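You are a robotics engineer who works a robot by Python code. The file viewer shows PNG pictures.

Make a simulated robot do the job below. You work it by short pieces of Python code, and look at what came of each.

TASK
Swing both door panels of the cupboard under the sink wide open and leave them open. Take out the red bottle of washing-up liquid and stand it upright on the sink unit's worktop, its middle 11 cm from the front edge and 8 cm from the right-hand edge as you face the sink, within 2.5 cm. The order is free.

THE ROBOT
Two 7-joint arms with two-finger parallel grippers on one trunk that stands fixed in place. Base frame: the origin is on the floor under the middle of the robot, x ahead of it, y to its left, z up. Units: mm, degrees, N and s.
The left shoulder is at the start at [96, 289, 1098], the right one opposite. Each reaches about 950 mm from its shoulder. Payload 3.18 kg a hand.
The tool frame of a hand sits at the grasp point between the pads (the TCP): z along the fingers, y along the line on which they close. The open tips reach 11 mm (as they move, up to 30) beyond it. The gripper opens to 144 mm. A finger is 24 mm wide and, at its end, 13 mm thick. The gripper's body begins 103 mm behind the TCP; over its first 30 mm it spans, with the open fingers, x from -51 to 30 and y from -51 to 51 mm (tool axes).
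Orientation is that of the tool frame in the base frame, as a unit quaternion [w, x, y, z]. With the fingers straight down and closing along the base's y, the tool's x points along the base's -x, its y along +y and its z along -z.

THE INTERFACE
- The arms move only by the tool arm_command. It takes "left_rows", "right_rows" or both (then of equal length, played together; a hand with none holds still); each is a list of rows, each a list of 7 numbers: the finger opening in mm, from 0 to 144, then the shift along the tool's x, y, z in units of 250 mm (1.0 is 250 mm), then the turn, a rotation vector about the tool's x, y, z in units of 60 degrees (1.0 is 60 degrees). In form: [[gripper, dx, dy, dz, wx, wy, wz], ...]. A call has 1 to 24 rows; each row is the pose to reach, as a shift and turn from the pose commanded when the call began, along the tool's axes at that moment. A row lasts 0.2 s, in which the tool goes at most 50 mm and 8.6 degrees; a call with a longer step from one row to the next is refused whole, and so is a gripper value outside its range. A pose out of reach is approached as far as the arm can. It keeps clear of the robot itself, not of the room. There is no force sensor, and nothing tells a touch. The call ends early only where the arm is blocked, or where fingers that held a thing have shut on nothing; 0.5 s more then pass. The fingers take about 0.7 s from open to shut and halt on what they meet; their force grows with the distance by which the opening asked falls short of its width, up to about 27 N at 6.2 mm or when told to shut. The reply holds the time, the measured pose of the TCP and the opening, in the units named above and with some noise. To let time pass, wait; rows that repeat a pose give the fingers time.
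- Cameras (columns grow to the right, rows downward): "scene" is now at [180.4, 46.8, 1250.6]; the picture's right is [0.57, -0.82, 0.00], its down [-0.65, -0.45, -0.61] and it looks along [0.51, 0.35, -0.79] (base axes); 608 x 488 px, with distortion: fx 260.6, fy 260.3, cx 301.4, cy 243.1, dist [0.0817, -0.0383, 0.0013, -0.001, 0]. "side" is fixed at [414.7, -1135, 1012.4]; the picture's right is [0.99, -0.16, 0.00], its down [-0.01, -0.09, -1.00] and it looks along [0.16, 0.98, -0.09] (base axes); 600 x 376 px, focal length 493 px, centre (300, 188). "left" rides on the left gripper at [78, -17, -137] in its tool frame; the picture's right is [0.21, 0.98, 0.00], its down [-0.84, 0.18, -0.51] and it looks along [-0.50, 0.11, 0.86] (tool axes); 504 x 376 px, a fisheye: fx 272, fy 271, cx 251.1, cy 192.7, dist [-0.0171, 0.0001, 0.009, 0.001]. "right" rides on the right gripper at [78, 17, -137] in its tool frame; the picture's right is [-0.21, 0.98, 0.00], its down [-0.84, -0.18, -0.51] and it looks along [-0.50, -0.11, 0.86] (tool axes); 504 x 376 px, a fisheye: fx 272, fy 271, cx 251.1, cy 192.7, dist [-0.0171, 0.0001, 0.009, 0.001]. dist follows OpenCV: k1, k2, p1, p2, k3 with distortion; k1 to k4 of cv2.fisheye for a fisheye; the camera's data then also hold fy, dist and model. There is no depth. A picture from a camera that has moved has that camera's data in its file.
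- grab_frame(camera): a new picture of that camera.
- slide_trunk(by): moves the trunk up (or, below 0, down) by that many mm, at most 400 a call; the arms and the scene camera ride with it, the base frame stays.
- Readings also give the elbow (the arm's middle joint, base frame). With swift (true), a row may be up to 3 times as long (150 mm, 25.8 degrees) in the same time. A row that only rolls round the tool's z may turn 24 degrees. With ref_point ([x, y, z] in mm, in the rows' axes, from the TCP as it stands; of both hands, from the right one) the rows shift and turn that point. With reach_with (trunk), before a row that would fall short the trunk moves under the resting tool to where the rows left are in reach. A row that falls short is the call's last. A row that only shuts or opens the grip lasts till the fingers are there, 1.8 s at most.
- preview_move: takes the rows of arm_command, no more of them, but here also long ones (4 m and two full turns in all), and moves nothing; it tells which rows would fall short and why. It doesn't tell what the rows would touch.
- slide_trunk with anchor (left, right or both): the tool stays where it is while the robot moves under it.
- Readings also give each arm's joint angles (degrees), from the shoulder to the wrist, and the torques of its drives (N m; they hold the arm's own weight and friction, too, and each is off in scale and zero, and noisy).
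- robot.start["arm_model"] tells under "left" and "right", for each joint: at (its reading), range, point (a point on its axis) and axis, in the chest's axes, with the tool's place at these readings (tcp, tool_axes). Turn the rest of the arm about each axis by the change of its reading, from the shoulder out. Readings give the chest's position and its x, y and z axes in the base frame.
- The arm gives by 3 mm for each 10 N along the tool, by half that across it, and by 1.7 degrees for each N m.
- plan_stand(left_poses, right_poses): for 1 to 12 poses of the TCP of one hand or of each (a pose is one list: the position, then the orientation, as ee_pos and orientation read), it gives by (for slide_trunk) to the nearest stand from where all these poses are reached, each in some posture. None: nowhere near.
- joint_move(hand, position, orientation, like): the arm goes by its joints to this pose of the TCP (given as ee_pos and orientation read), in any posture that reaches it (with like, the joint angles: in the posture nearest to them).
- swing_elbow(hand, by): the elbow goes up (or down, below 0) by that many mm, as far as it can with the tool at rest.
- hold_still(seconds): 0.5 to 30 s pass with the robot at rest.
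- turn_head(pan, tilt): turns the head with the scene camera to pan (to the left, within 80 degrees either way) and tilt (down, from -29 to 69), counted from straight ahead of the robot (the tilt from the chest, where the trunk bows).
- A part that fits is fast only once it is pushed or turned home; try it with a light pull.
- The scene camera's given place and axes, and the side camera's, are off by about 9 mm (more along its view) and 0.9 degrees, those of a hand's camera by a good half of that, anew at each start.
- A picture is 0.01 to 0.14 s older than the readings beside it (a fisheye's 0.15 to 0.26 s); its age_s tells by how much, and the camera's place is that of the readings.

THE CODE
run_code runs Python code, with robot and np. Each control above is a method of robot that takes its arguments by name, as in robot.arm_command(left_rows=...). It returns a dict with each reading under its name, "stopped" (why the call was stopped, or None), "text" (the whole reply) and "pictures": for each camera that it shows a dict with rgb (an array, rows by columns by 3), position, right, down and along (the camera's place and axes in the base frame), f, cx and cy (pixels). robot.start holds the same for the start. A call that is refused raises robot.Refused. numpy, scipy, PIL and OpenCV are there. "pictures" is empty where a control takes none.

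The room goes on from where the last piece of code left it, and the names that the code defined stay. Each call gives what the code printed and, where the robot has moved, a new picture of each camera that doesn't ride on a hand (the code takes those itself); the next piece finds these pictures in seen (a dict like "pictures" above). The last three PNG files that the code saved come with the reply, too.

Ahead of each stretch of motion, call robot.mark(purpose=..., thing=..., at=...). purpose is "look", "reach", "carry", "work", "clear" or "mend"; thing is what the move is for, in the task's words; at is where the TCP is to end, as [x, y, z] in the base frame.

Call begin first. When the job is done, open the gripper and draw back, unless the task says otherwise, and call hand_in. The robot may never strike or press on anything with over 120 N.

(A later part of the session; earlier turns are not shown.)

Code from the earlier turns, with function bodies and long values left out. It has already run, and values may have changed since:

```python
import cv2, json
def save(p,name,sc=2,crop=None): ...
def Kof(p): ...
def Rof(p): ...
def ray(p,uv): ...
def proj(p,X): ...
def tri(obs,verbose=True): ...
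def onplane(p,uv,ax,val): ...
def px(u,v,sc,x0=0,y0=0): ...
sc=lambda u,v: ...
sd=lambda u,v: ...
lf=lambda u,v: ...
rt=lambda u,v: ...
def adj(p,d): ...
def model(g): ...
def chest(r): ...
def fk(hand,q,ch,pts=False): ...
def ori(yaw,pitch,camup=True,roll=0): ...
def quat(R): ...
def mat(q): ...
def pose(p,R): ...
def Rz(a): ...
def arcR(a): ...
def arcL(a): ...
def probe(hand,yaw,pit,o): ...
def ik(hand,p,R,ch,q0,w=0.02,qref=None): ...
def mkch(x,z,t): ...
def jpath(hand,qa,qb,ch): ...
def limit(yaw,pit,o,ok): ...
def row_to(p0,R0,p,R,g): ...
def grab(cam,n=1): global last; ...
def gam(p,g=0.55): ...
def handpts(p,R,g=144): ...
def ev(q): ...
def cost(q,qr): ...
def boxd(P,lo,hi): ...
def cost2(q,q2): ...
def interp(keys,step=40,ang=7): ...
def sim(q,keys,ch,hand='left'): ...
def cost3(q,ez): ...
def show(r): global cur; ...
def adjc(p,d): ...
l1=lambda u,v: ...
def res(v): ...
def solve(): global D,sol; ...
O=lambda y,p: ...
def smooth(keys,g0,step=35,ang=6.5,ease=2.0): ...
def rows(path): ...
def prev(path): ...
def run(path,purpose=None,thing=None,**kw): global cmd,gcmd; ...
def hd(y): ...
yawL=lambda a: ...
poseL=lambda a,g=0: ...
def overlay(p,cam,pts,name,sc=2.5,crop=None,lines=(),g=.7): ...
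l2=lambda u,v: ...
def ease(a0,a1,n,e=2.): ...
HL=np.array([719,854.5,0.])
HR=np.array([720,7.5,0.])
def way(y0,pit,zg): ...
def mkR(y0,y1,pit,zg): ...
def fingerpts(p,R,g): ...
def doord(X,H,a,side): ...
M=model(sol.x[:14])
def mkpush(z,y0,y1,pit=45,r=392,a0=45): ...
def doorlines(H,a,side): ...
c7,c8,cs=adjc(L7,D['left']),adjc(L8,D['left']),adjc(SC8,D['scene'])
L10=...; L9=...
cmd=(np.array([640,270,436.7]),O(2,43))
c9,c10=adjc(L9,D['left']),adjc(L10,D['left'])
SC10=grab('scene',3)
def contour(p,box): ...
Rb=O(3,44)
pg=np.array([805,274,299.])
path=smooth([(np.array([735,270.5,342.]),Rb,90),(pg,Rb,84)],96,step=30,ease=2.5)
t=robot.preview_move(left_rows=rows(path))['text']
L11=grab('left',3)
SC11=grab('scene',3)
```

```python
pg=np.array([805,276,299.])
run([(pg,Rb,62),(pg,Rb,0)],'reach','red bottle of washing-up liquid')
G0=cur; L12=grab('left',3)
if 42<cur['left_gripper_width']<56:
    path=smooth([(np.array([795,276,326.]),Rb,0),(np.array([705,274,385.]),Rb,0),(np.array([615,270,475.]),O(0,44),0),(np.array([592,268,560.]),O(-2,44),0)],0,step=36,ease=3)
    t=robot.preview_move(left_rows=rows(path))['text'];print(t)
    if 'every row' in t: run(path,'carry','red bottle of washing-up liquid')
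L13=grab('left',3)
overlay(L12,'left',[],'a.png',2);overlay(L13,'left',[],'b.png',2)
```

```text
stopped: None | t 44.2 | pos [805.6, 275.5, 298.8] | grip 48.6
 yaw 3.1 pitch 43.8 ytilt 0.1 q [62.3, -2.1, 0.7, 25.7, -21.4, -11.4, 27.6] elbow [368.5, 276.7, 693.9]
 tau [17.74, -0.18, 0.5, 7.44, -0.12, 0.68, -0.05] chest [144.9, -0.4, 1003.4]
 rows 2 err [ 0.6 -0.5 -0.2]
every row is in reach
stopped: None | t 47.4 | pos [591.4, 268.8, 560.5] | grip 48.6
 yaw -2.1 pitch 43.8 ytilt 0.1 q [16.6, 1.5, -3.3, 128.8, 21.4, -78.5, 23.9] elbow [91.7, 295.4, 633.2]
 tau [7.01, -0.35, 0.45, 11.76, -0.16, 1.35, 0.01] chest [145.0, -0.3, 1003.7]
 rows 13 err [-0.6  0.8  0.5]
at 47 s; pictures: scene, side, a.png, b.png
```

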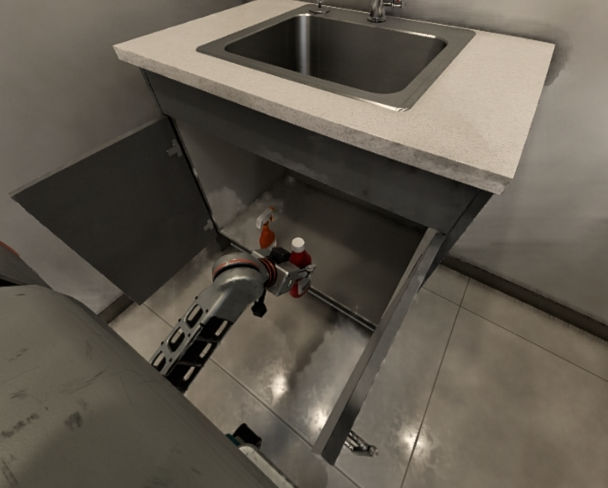

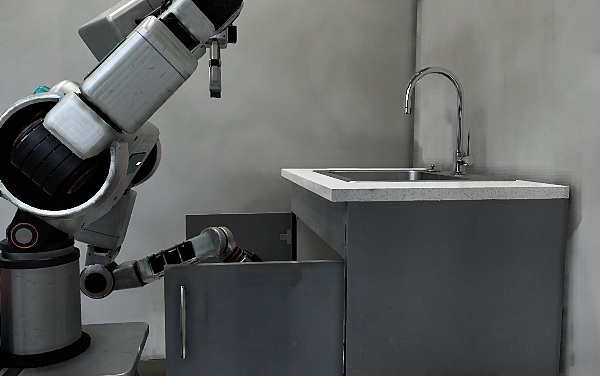

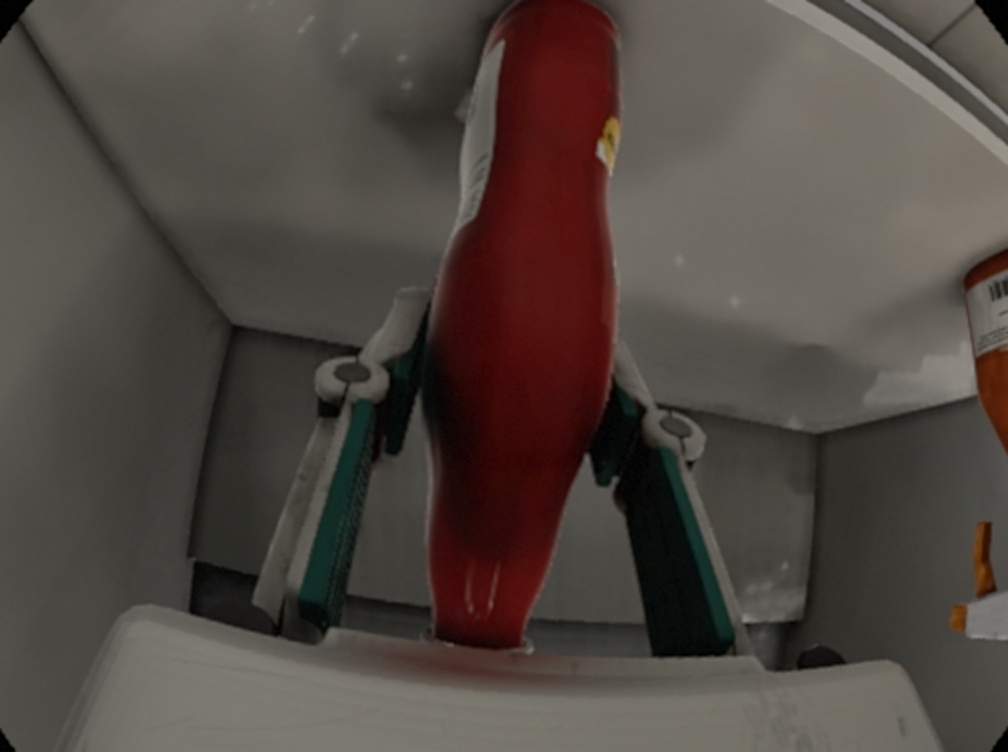

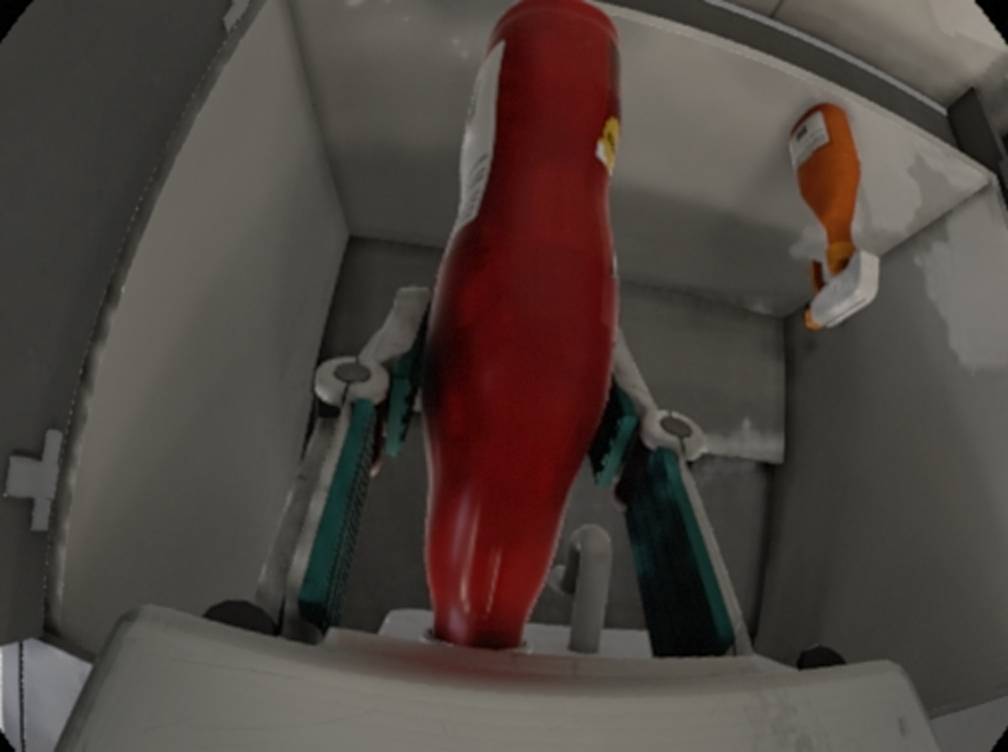

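```python
robot.mark(purpose='carry',thing='red bottle of washing-up liquid',at=[592,268,760])
r=robot.slide_trunk(by=200); show(r); print(r['text'])
cmd=(np.array(r['left_ee_pos']),cmd[1])
if np.linalg.norm(cmd[0]-[592,268,760])<4: cmd=(np.array([592,268,760.]),cmd[1])
L14=grab('left',3);SC14=grab('scene',3);SD14=grab('side',3);R14=grab('right',3)
top=[(M['topFL'],M['topFR']),(M['topFR'],M['topBR'])]
overlay(L14,'left',list(M.values()),'a.png',2.5,lines=top)
b=np.array(cur['left_ee_pos'])+[3,0,0]
overlay(SD14,'side',[b,b+[0,0,93],b-[0,0,140]],'b.png',6,(190,150,370,300))
overlay(SC14,'scene',list(M.values()),'c.png',2)
```

```text
stopped: None | t 50.6 | pos [591.8, 267.5, 759.2] | grip 48.6
 yaw -2.4 pitch 43.9 ytilt -0.2 q [1.6, -1.0, -1.5, 111.5, 21.8, -77.7, 20.9] elbow [87.9, 280.6, 835.9]
 tau [13.01, -0.89, 0.37, 11.6, 0.08, 1.44, -0.01] chest [35.3, -0.5, 1202.5]
clock: 50.6
left_ee_pos: [591.8, 267.5, 759.2]
left_orientation: [0.391, 0.017, 0.92, -0.009]
left_gripper_width: 48.6
left_joint angles: [1.6, -1.0, -1.5, 111.5, 21.8, -77.7, 20.9]
left_joint torques: [13.01, -0.89, 0.37, 11.6, 0.08, 1.44, -0.01]
left_elbow: [87.9, 280.6, 835.9]
right_ee_pos: [412.7, 72.2, 1338.9]
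right_orientation: [0.001, 0.0, 1.0, 0.0]
right_gripper_width: 143.5
right_joint angles: [142.9, -6.0, -97.1, 59.8, -87.6, 132.3, -159.1]
right_joint torques: [17.31, 8.07, 4.9, -5.69, -0.22, 0.34, -0.02]
right_elbow: [283.6, -220.5, 1482.3]
trunk travel left (down, up): [-283.0, 86.0]
chest position: [35.3, -0.5, 1202.5]
chest axes: [[0.9997, 0.0, -0.0257], [0.0, 1.0, -0.0001], [0.0257, 0.0001, 0.9997]]
head pan, tilt: [34.5, 52.2]
at 51 s; pictures: scene, side, a.png, b.png, c.png
```

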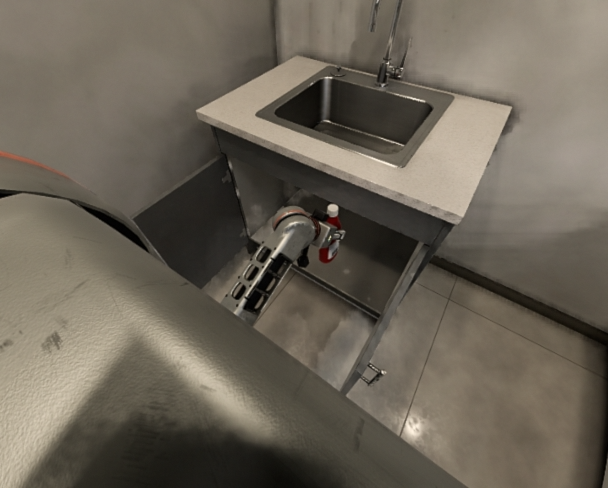

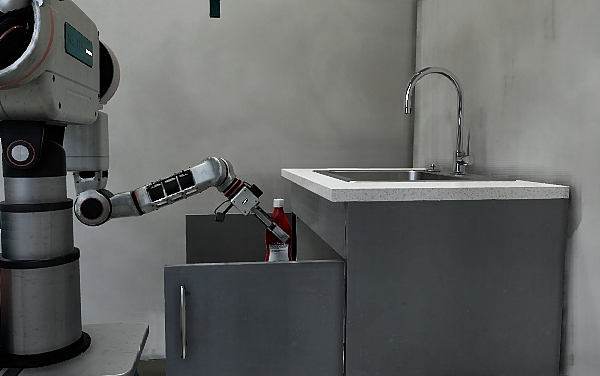

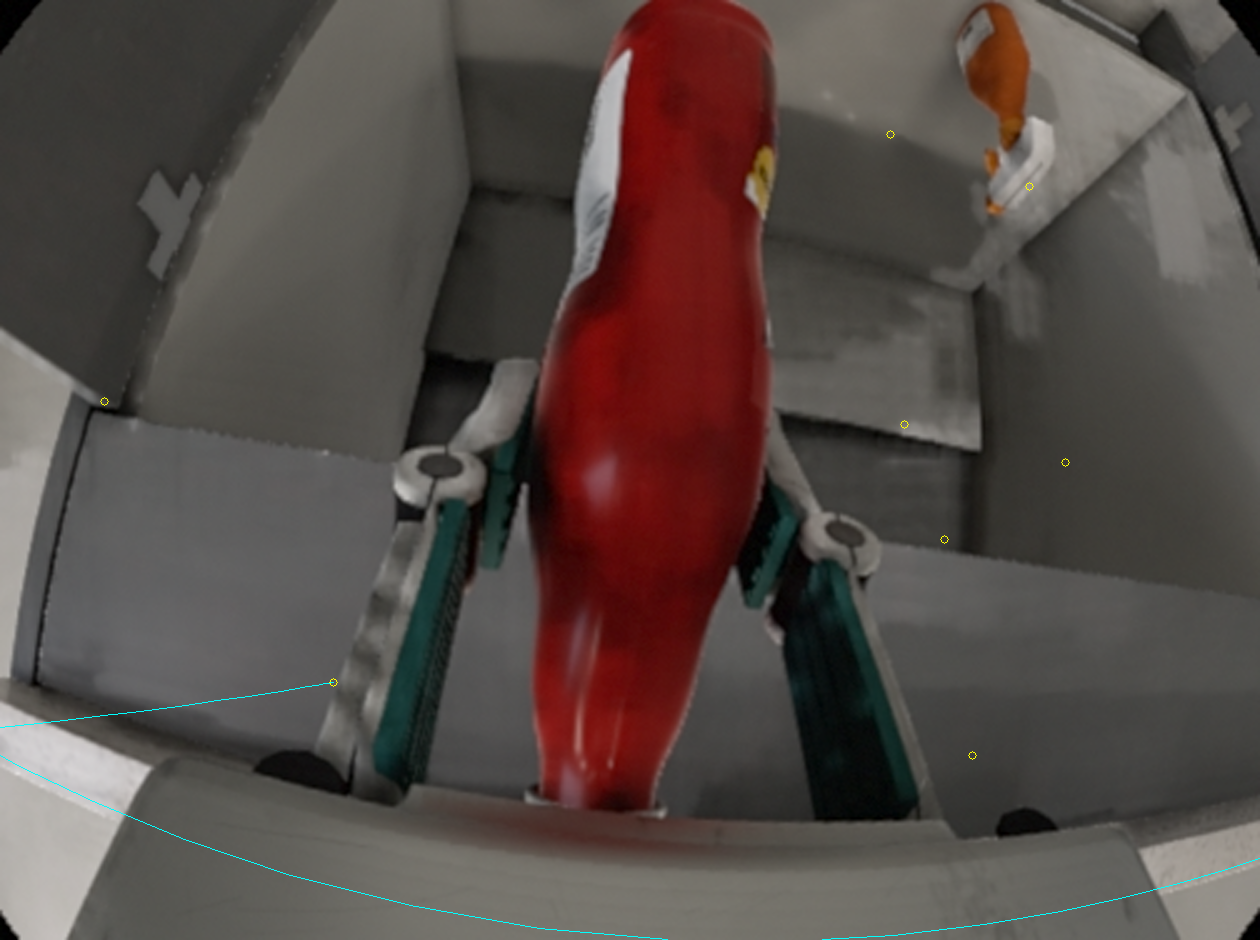

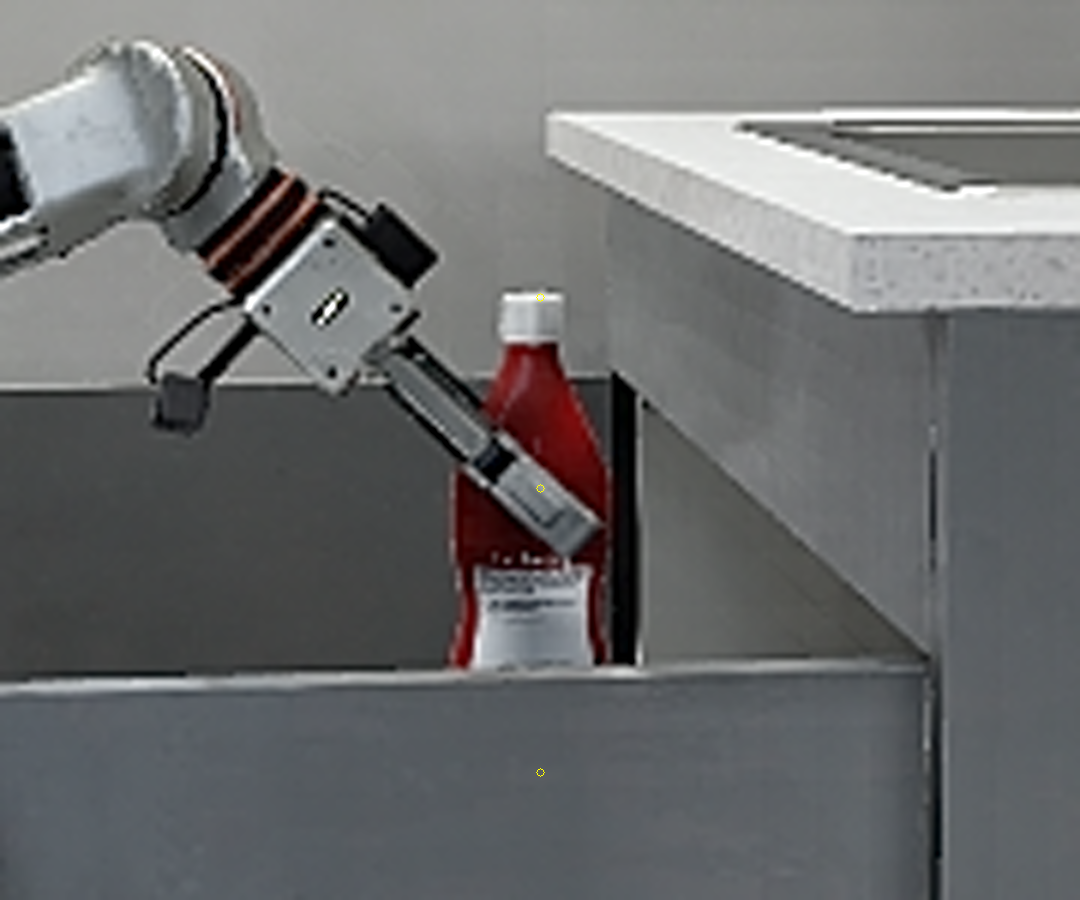

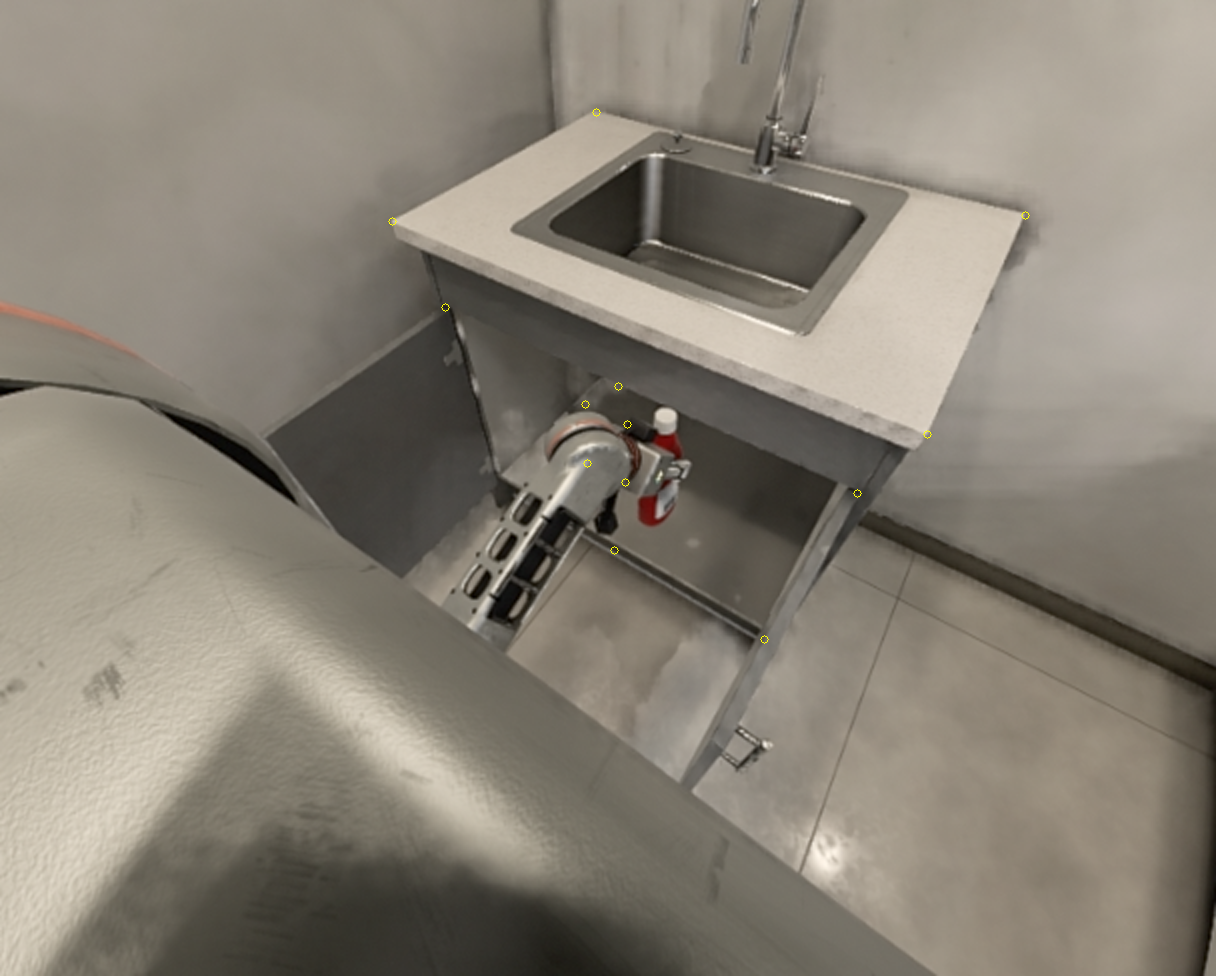

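```python
Rp=O(-15,44); tgt=np.array([791.5,63,1047.6])
path=smooth([(np.array([592,266,980.]),O(-4,44),0),(np.array([615,250,1072.]),O(-7,44),0),(np.array([705,160,1088.]),O(-12,44),0),(tgt+[-8,7,30],Rp,0),(tgt+[0,0,14],Rp,0)],0,step=40,ease=3)
def botpts(p): return p+np.array([[x,y,z] for x in(-40,0,40) for y in(-25,25) for z in(-140,-100,-50,0,40)])
print(len(path),[round(boxd(botpts(p),[680,-18,875],[1300,880,908]).min()) for p,R,g in path])
sim(np.array(cur['left_joint angles']),[k[:2] for k in path[3::3]],chest(cur))
t=robot.preview_move(left_rows=rows(path))['text'];print(t)
if 'every row' in t: run(path,'carry','red bottle of washing-up liquid')
L15=grab('left',3);SC15=grab('scene',3);SD15=grab('side',4);R15=grab('right',3)
b=np.array(cur['left_ee_pos']); T=np.array([791,63,907.6])
overlay(L15,'left',list(M.values())+[T],'a.png',2.5,lines=top)
overlay(SD15,'side',[b,b+[0,0,94],b-[0,0,140],T],'b.png',9,(320,70,420,205))
overlay(R15,'right',list(M.values())+[T],'c.png',2.5,lines=top)
```

```text
18 [81, 66, 51, 48, 48, 48, 48, 45, 36, 32, 35, 39, 40, 39, 36, 32, 22, 14]
[592.  267.6 857.8] [  8.5  -5.8   1.5 122.   28.9 -99.9  24.5] 0.0 elbow [130.9 252.4 846.3] wrist [ 411.6  275.4 1032.2]
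[592.  266.1 975.2] [  23.6  -16.     7.5  128.6   37.7 -129.3   28.4] 0.0 elbow [216.4 191.9 888.5] wrist [ 411.9  278.5 1149.6]
[ 625.3  241.2 1076.7] [  42.6  -22.    10.7  122.    44.9 -149.5   36.4] 0.0 elbow [301.8 157.1 966.2] wrist [ 446.4  265.8 1251.1]
[ 706.9  157.9 1088. ] [  48.9  -17.1    0.4  102.4   39.2 -131.4   37.5] 0.0 elbow [332.6 181.4 989.3] wrist [ 530.4  195.7 1262.3]
[ 776.8   76.7 1080. ] [  56.7  -15.2   -7.8   80.8   33.4 -111.5   36.1] 0.0 elbow [ 360.7  188.3 1028. ] wrist [ 602.4  123.2 1254.3]
every row is in reach
stopped: None | t 54.6 | pos [792.9, 63.0, 1061.8] | grip 48.6
 yaw -14.7 pitch 43.9 ytilt 0.0 q [59.0, -7.8, -19.2, 75.9, 39.8, -104.6, 42.6] elbow [371.5, 231.3, 1034.7]
 tau [27.01, -3.18, 2.75, 9.53, -0.4, 1.29, -0.08] chest [35.6, -0.6, 1202.8]
 rows 18 err [1.4 0.  0.2]
at 55 s; pictures: scene, side, a.png, b.png, c.png
```

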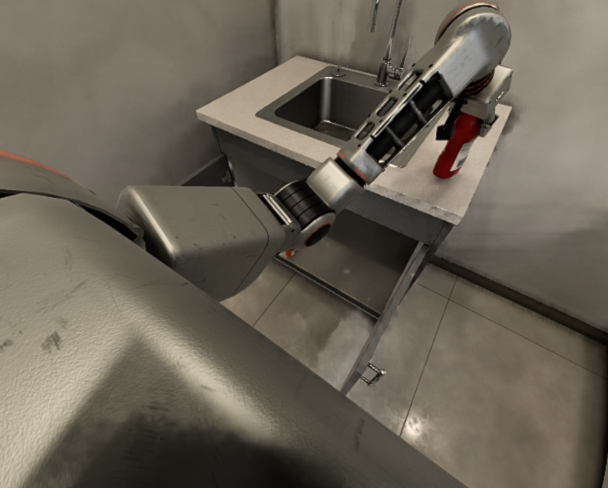

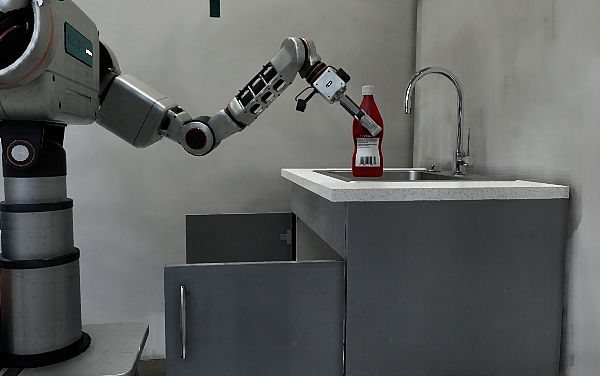

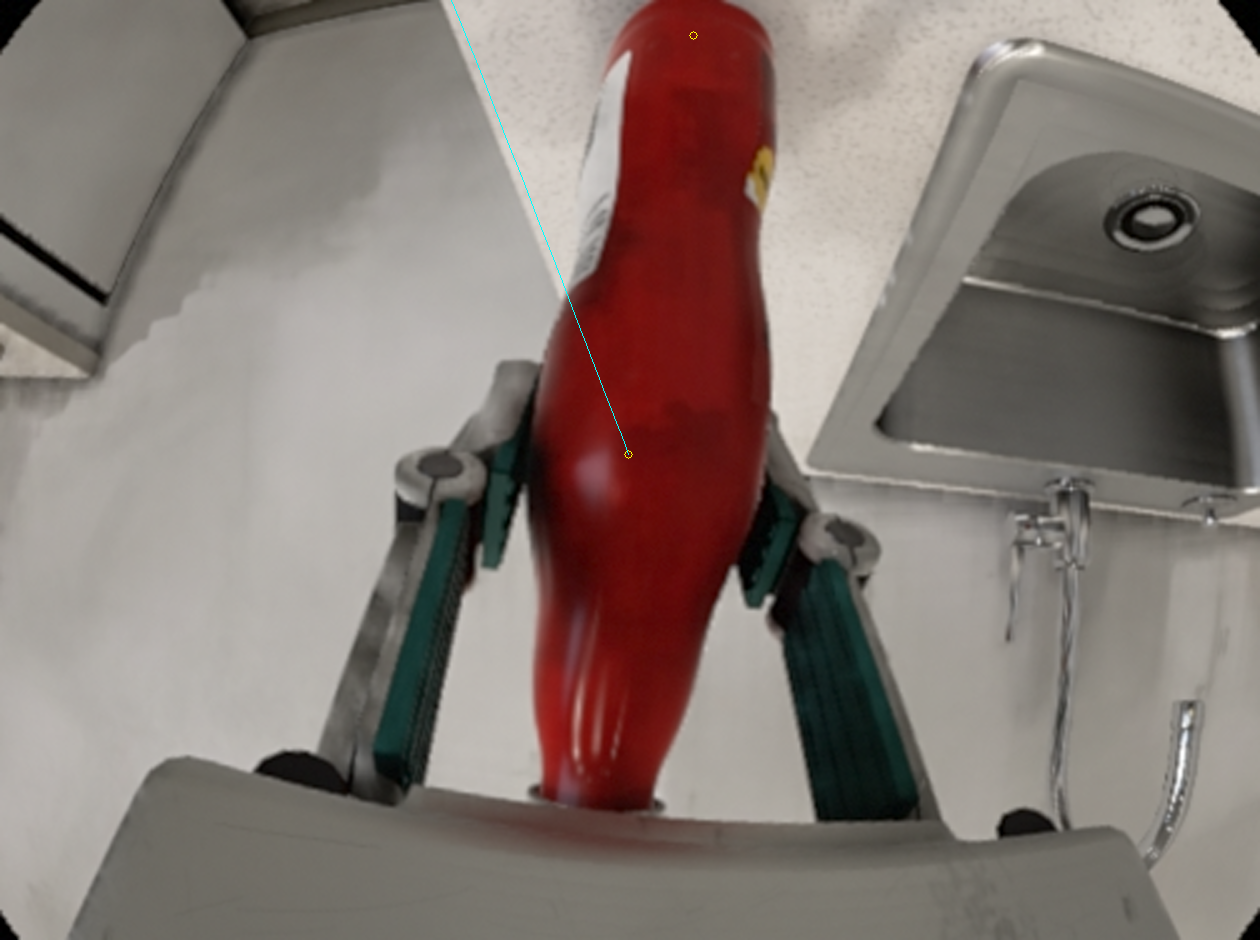

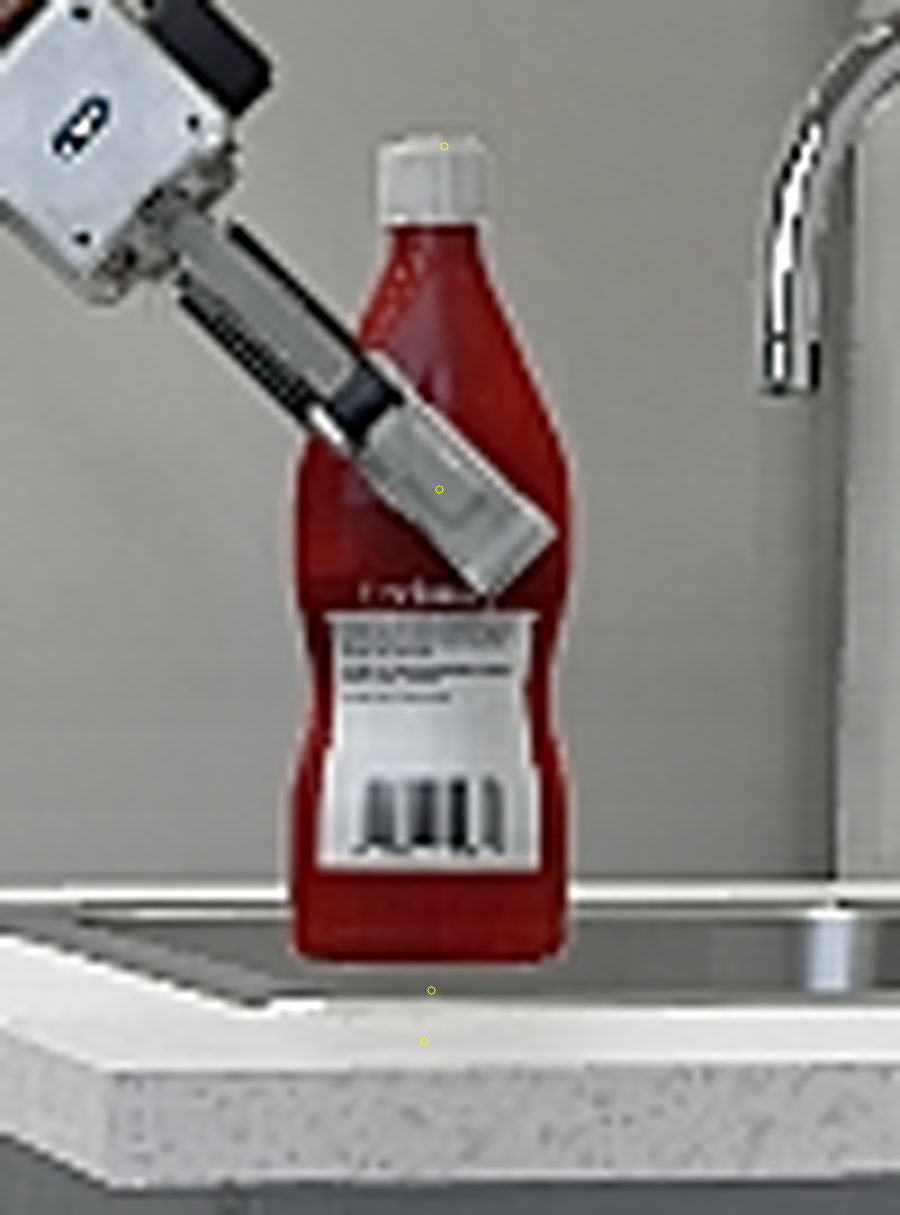

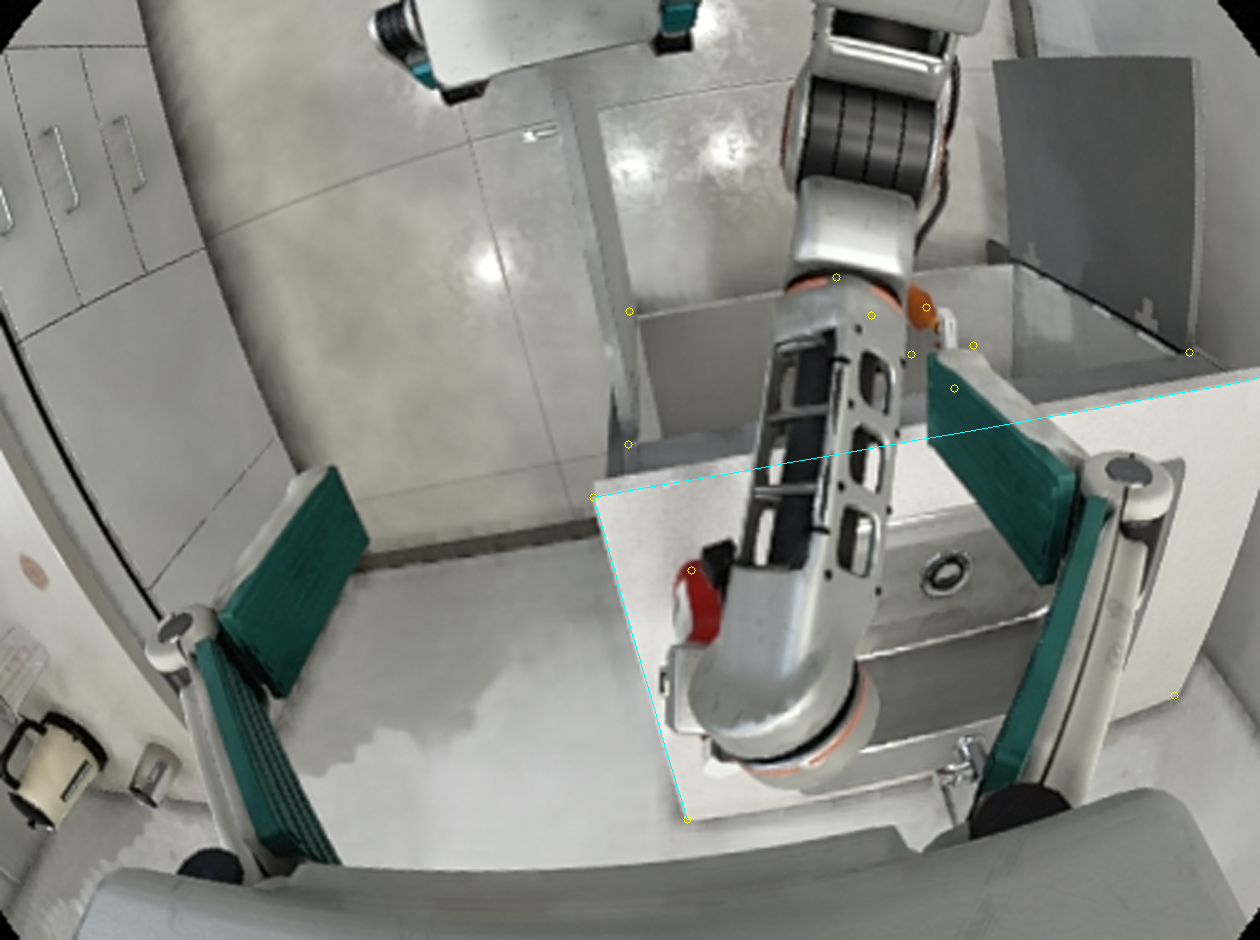

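```python
cd=adjc(SD15,D['side']); c15=adjc(L15,D['left'])
im=SD15['rgb']
print(im[173:192,360:376].mean(1).round())
for y in (-17,-21): print('edge',onplane(cd,px(430,1069,9,320,70),1,y),'corner',onplane(cd,px(108,1074,9,320,70),1,y))
print('bottom',onplane(cd,px(429,964,9,320,70),1,45))
print('fingertip',onplane(cd,px(521,565,9,320,70),1,22), np.array(cur['left_ee_pos'])+mat(cur['left_orientation'])@[0,-37,29])
for z in (905,908): print('right edge by hand cam',[onplane(c15,px(*uv,2.5),2,z) for uv in [(442,3),(500,150),(562,298)]])
```

```text
[[ 68.   7.   6.]
 [ 63.   4.   4.]
 [ 54.   3.   2.]
 [ 37.   1.   0.]
 [ 92.  76.  73.]
 [ 74.  71.  68.]
 [ 64.  65.  61.]
 [ 67.  68.  63.]
 [157. 156. 150.]
 [187. 186. 180.]
 [194. 193. 188.]
 [190. 189. 186.]
 [186. 185. 182.]
 [190. 189. 186.]
 [199. 198. 196.]
 [172. 172. 171.]
 [128. 128. 129.]
 [138. 138. 139.]
 [142. 143. 144.]]
edge [767.7 -17.  907.2] corner [681. -17. 907.]
edge [766.5 -21.  907.6] corner [680.  -21.  907.4]
bottom [786.5  45.  930.5]
fingertip [ 803.4   22.  1039.9] [ 803.7   21.9 1041.7]
right edge by hand cam [array([772.6, -22.6, 905. ]), array([856.4, -23.2, 905. ]), array([990.5, -21.9, 905. ])]
right edge by hand cam [array([770.6, -20.9, 908. ]), array([853.2, -21.6, 908. ]), array([985.2, -20.3, 908. ])]
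at 55 s; pictures: none, as the robot has not moved
```

```python
pd_=np.array([790.5,61,1038.])
p0=cmd[0].copy()
run([(p0+(pd_-p0)*s,Rp,0) for s in (0.3,0.62,0.86,1.0)],'carry','red bottle of washing-up liquid')
L16=grab('left',3);SD16=grab('side',4);SC16=grab('scene',3)
print(SD16['rgb'][180:192,360:376].mean(1).round())
overlay(L16,'left',[],'a.png',2.5)
overlay(SD16,'side',[],'b.png',9,(320,80,420,205))
overlay(SC16,'scene',[],'c.png',9,(400,120,500,230))
```

```text
stopped: None | t 55.7 | pos [791.5, 59.8, 1040.9] | grip 48.6
 yaw -14.7 pitch 43.7 ytilt 0.3 q [56.7, -7.2, -20.5, 76.5, 38.3, -101.8, 41.9] elbow [366.7, 230.0, 1021.9]
 tau [22.82, -3.71, 2.21, 7.09, 0.06, 0.27, 0.15] chest [35.0, -0.7, 1203.0]
 rows 4 err [ 1.  -1.2  2.9]
[[ 42.   2.   2.]
 [ 42.   4.   3.]
 [ 40.   4.   4.]
 [ 33.   3.   3.]
 [ 16.   0.   0.]
 [ 41.  26.  26.]
 [209. 198. 198.]
 [176. 168. 168.]
 [156. 151. 152.]
 [134. 133. 134.]
 [138. 139. 140.]
 [142. 143. 144.]]
at 56 s; pictures: scene, side, a.png, b.png, c.png
```

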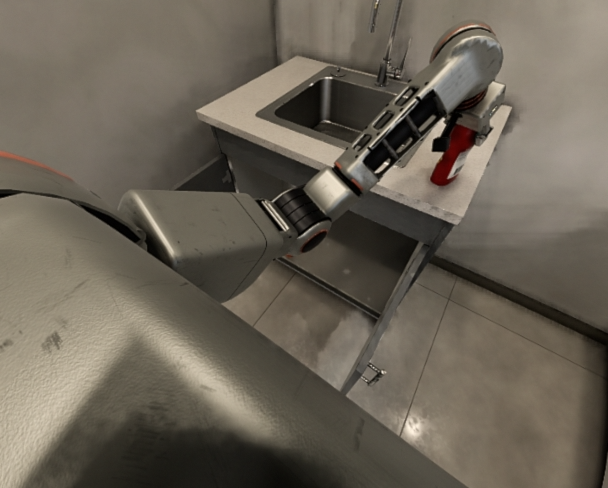

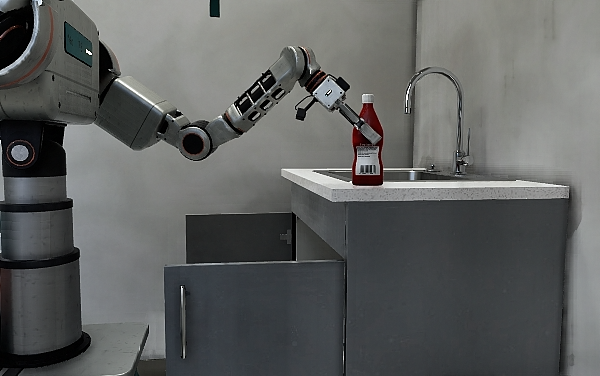

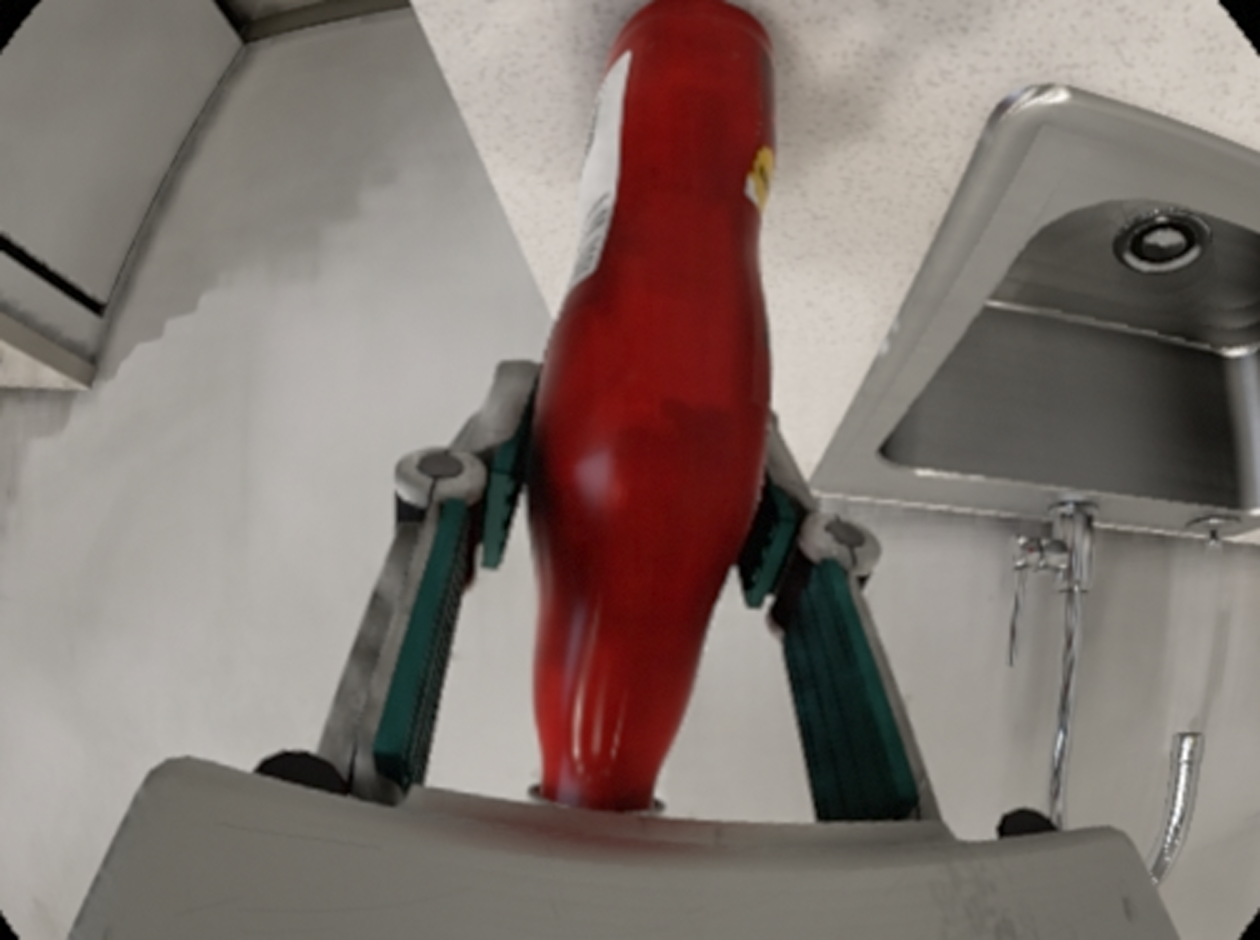

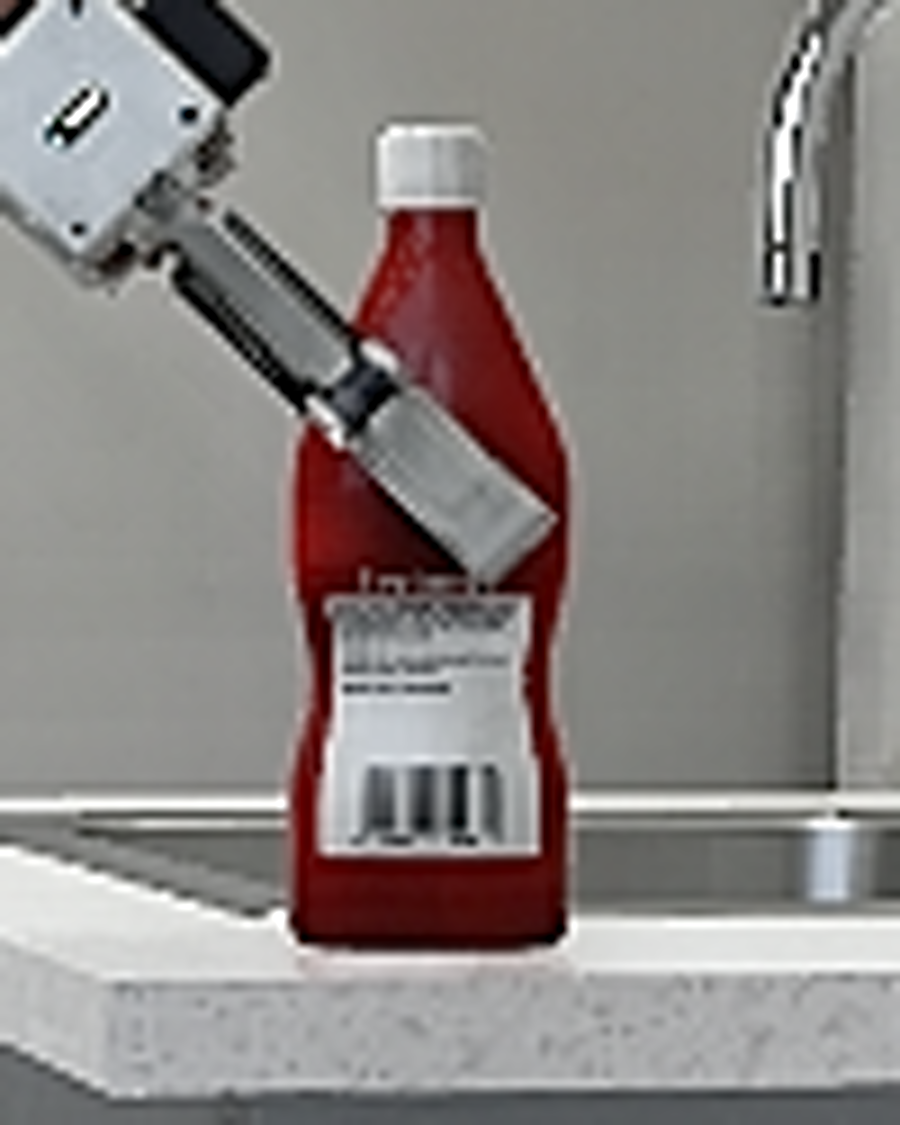

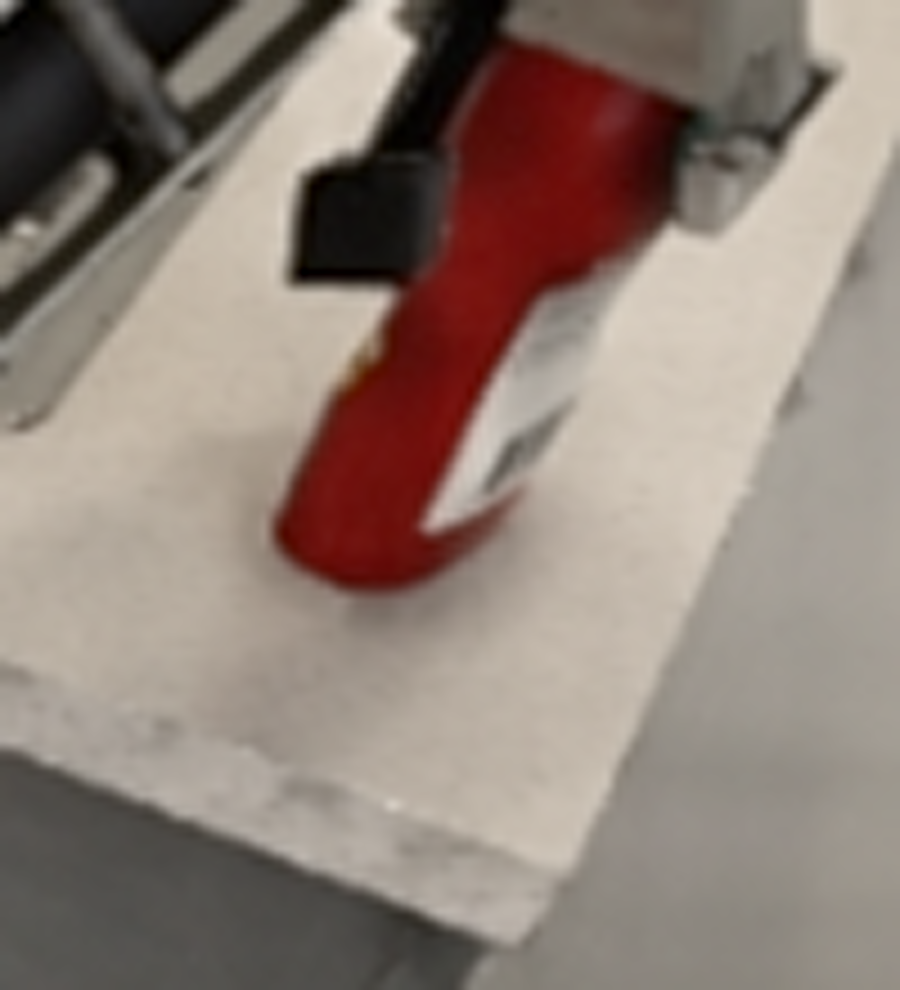

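```python
back=[(pd_-85*hd(-15)+[0,0,4],Rp,96),(np.array([635,130,1035.]),Rp,96)]
path=smooth(back,96,step=36)
prev(path)
robot.mark(purpose='clear',thing='red bottle of washing-up liquid',at=[635,130,1035])
run([(cmd[0],cmd[1],96)])
if cur['left_gripper_width']>85: run(path)
L17=grab('left',3);SD17=grab('side',4);SC17=grab('scene',3);R17=grab('right',3)
T=np.array([790.7,61.5,907.6]); ring=[T+Rz(-15)@[36*np.cos(a),21*np.sin(a),0] for a in np.linspace(0,2*np.pi,17)]
ln=top+list(zip(ring[:-1],ring[1:]))+doorlines(HR,89.5,'R')+doorlines(HL,89.5,'L')
overlay(L17,'left',[T+[0,0,227]],'a.png',2.5,lines=top+list(zip(ring[:-1],ring[1:])))
overlay(R17,'right',[T+[0,0,227]],'b.png',2.5,lines=ln)
overlay(SC17,'scene',[T+[0,0,227]],'c.png',2.2,lines=ln)
```

```text
every row is in reach
stopped: None | t 56.7 | pos [790.4, 61.0, 1036.8] | grip 95.7
 yaw -14.8 pitch 43.8 ytilt 0.1 q [56.6, -7.2, -20.5, 76.3, 38.3, -101.6, 41.9] elbow [367.2, 234.5, 1021.1]
 tau [23.76, -3.11, 2.64, 7.59, -0.23, 0.69, -0.04] chest [35.2, -0.7, 1202.8]
 rows 1 err [-0.1  0.  -1.2]
stopped: None | t 58.6 | pos [636.8, 129.8, 1035.2] | grip 95.7
 yaw -14.8 pitch 43.8 ytilt 0.1 q [36.3, -8.5, -12.8, 116.8, 50.2, -134.8, 50.7] elbow [286.4, 227.6, 925.7]
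 tau [17.45, -3.86, 0.85, 5.89, 0.05, 0.53, -0.01] chest [35.1, -0.6, 1202.8]
 rows 7 err [ 1.8 -0.2  0.2]
at 59 s; pictures: scene, side, a.png, b.png, c.png
```

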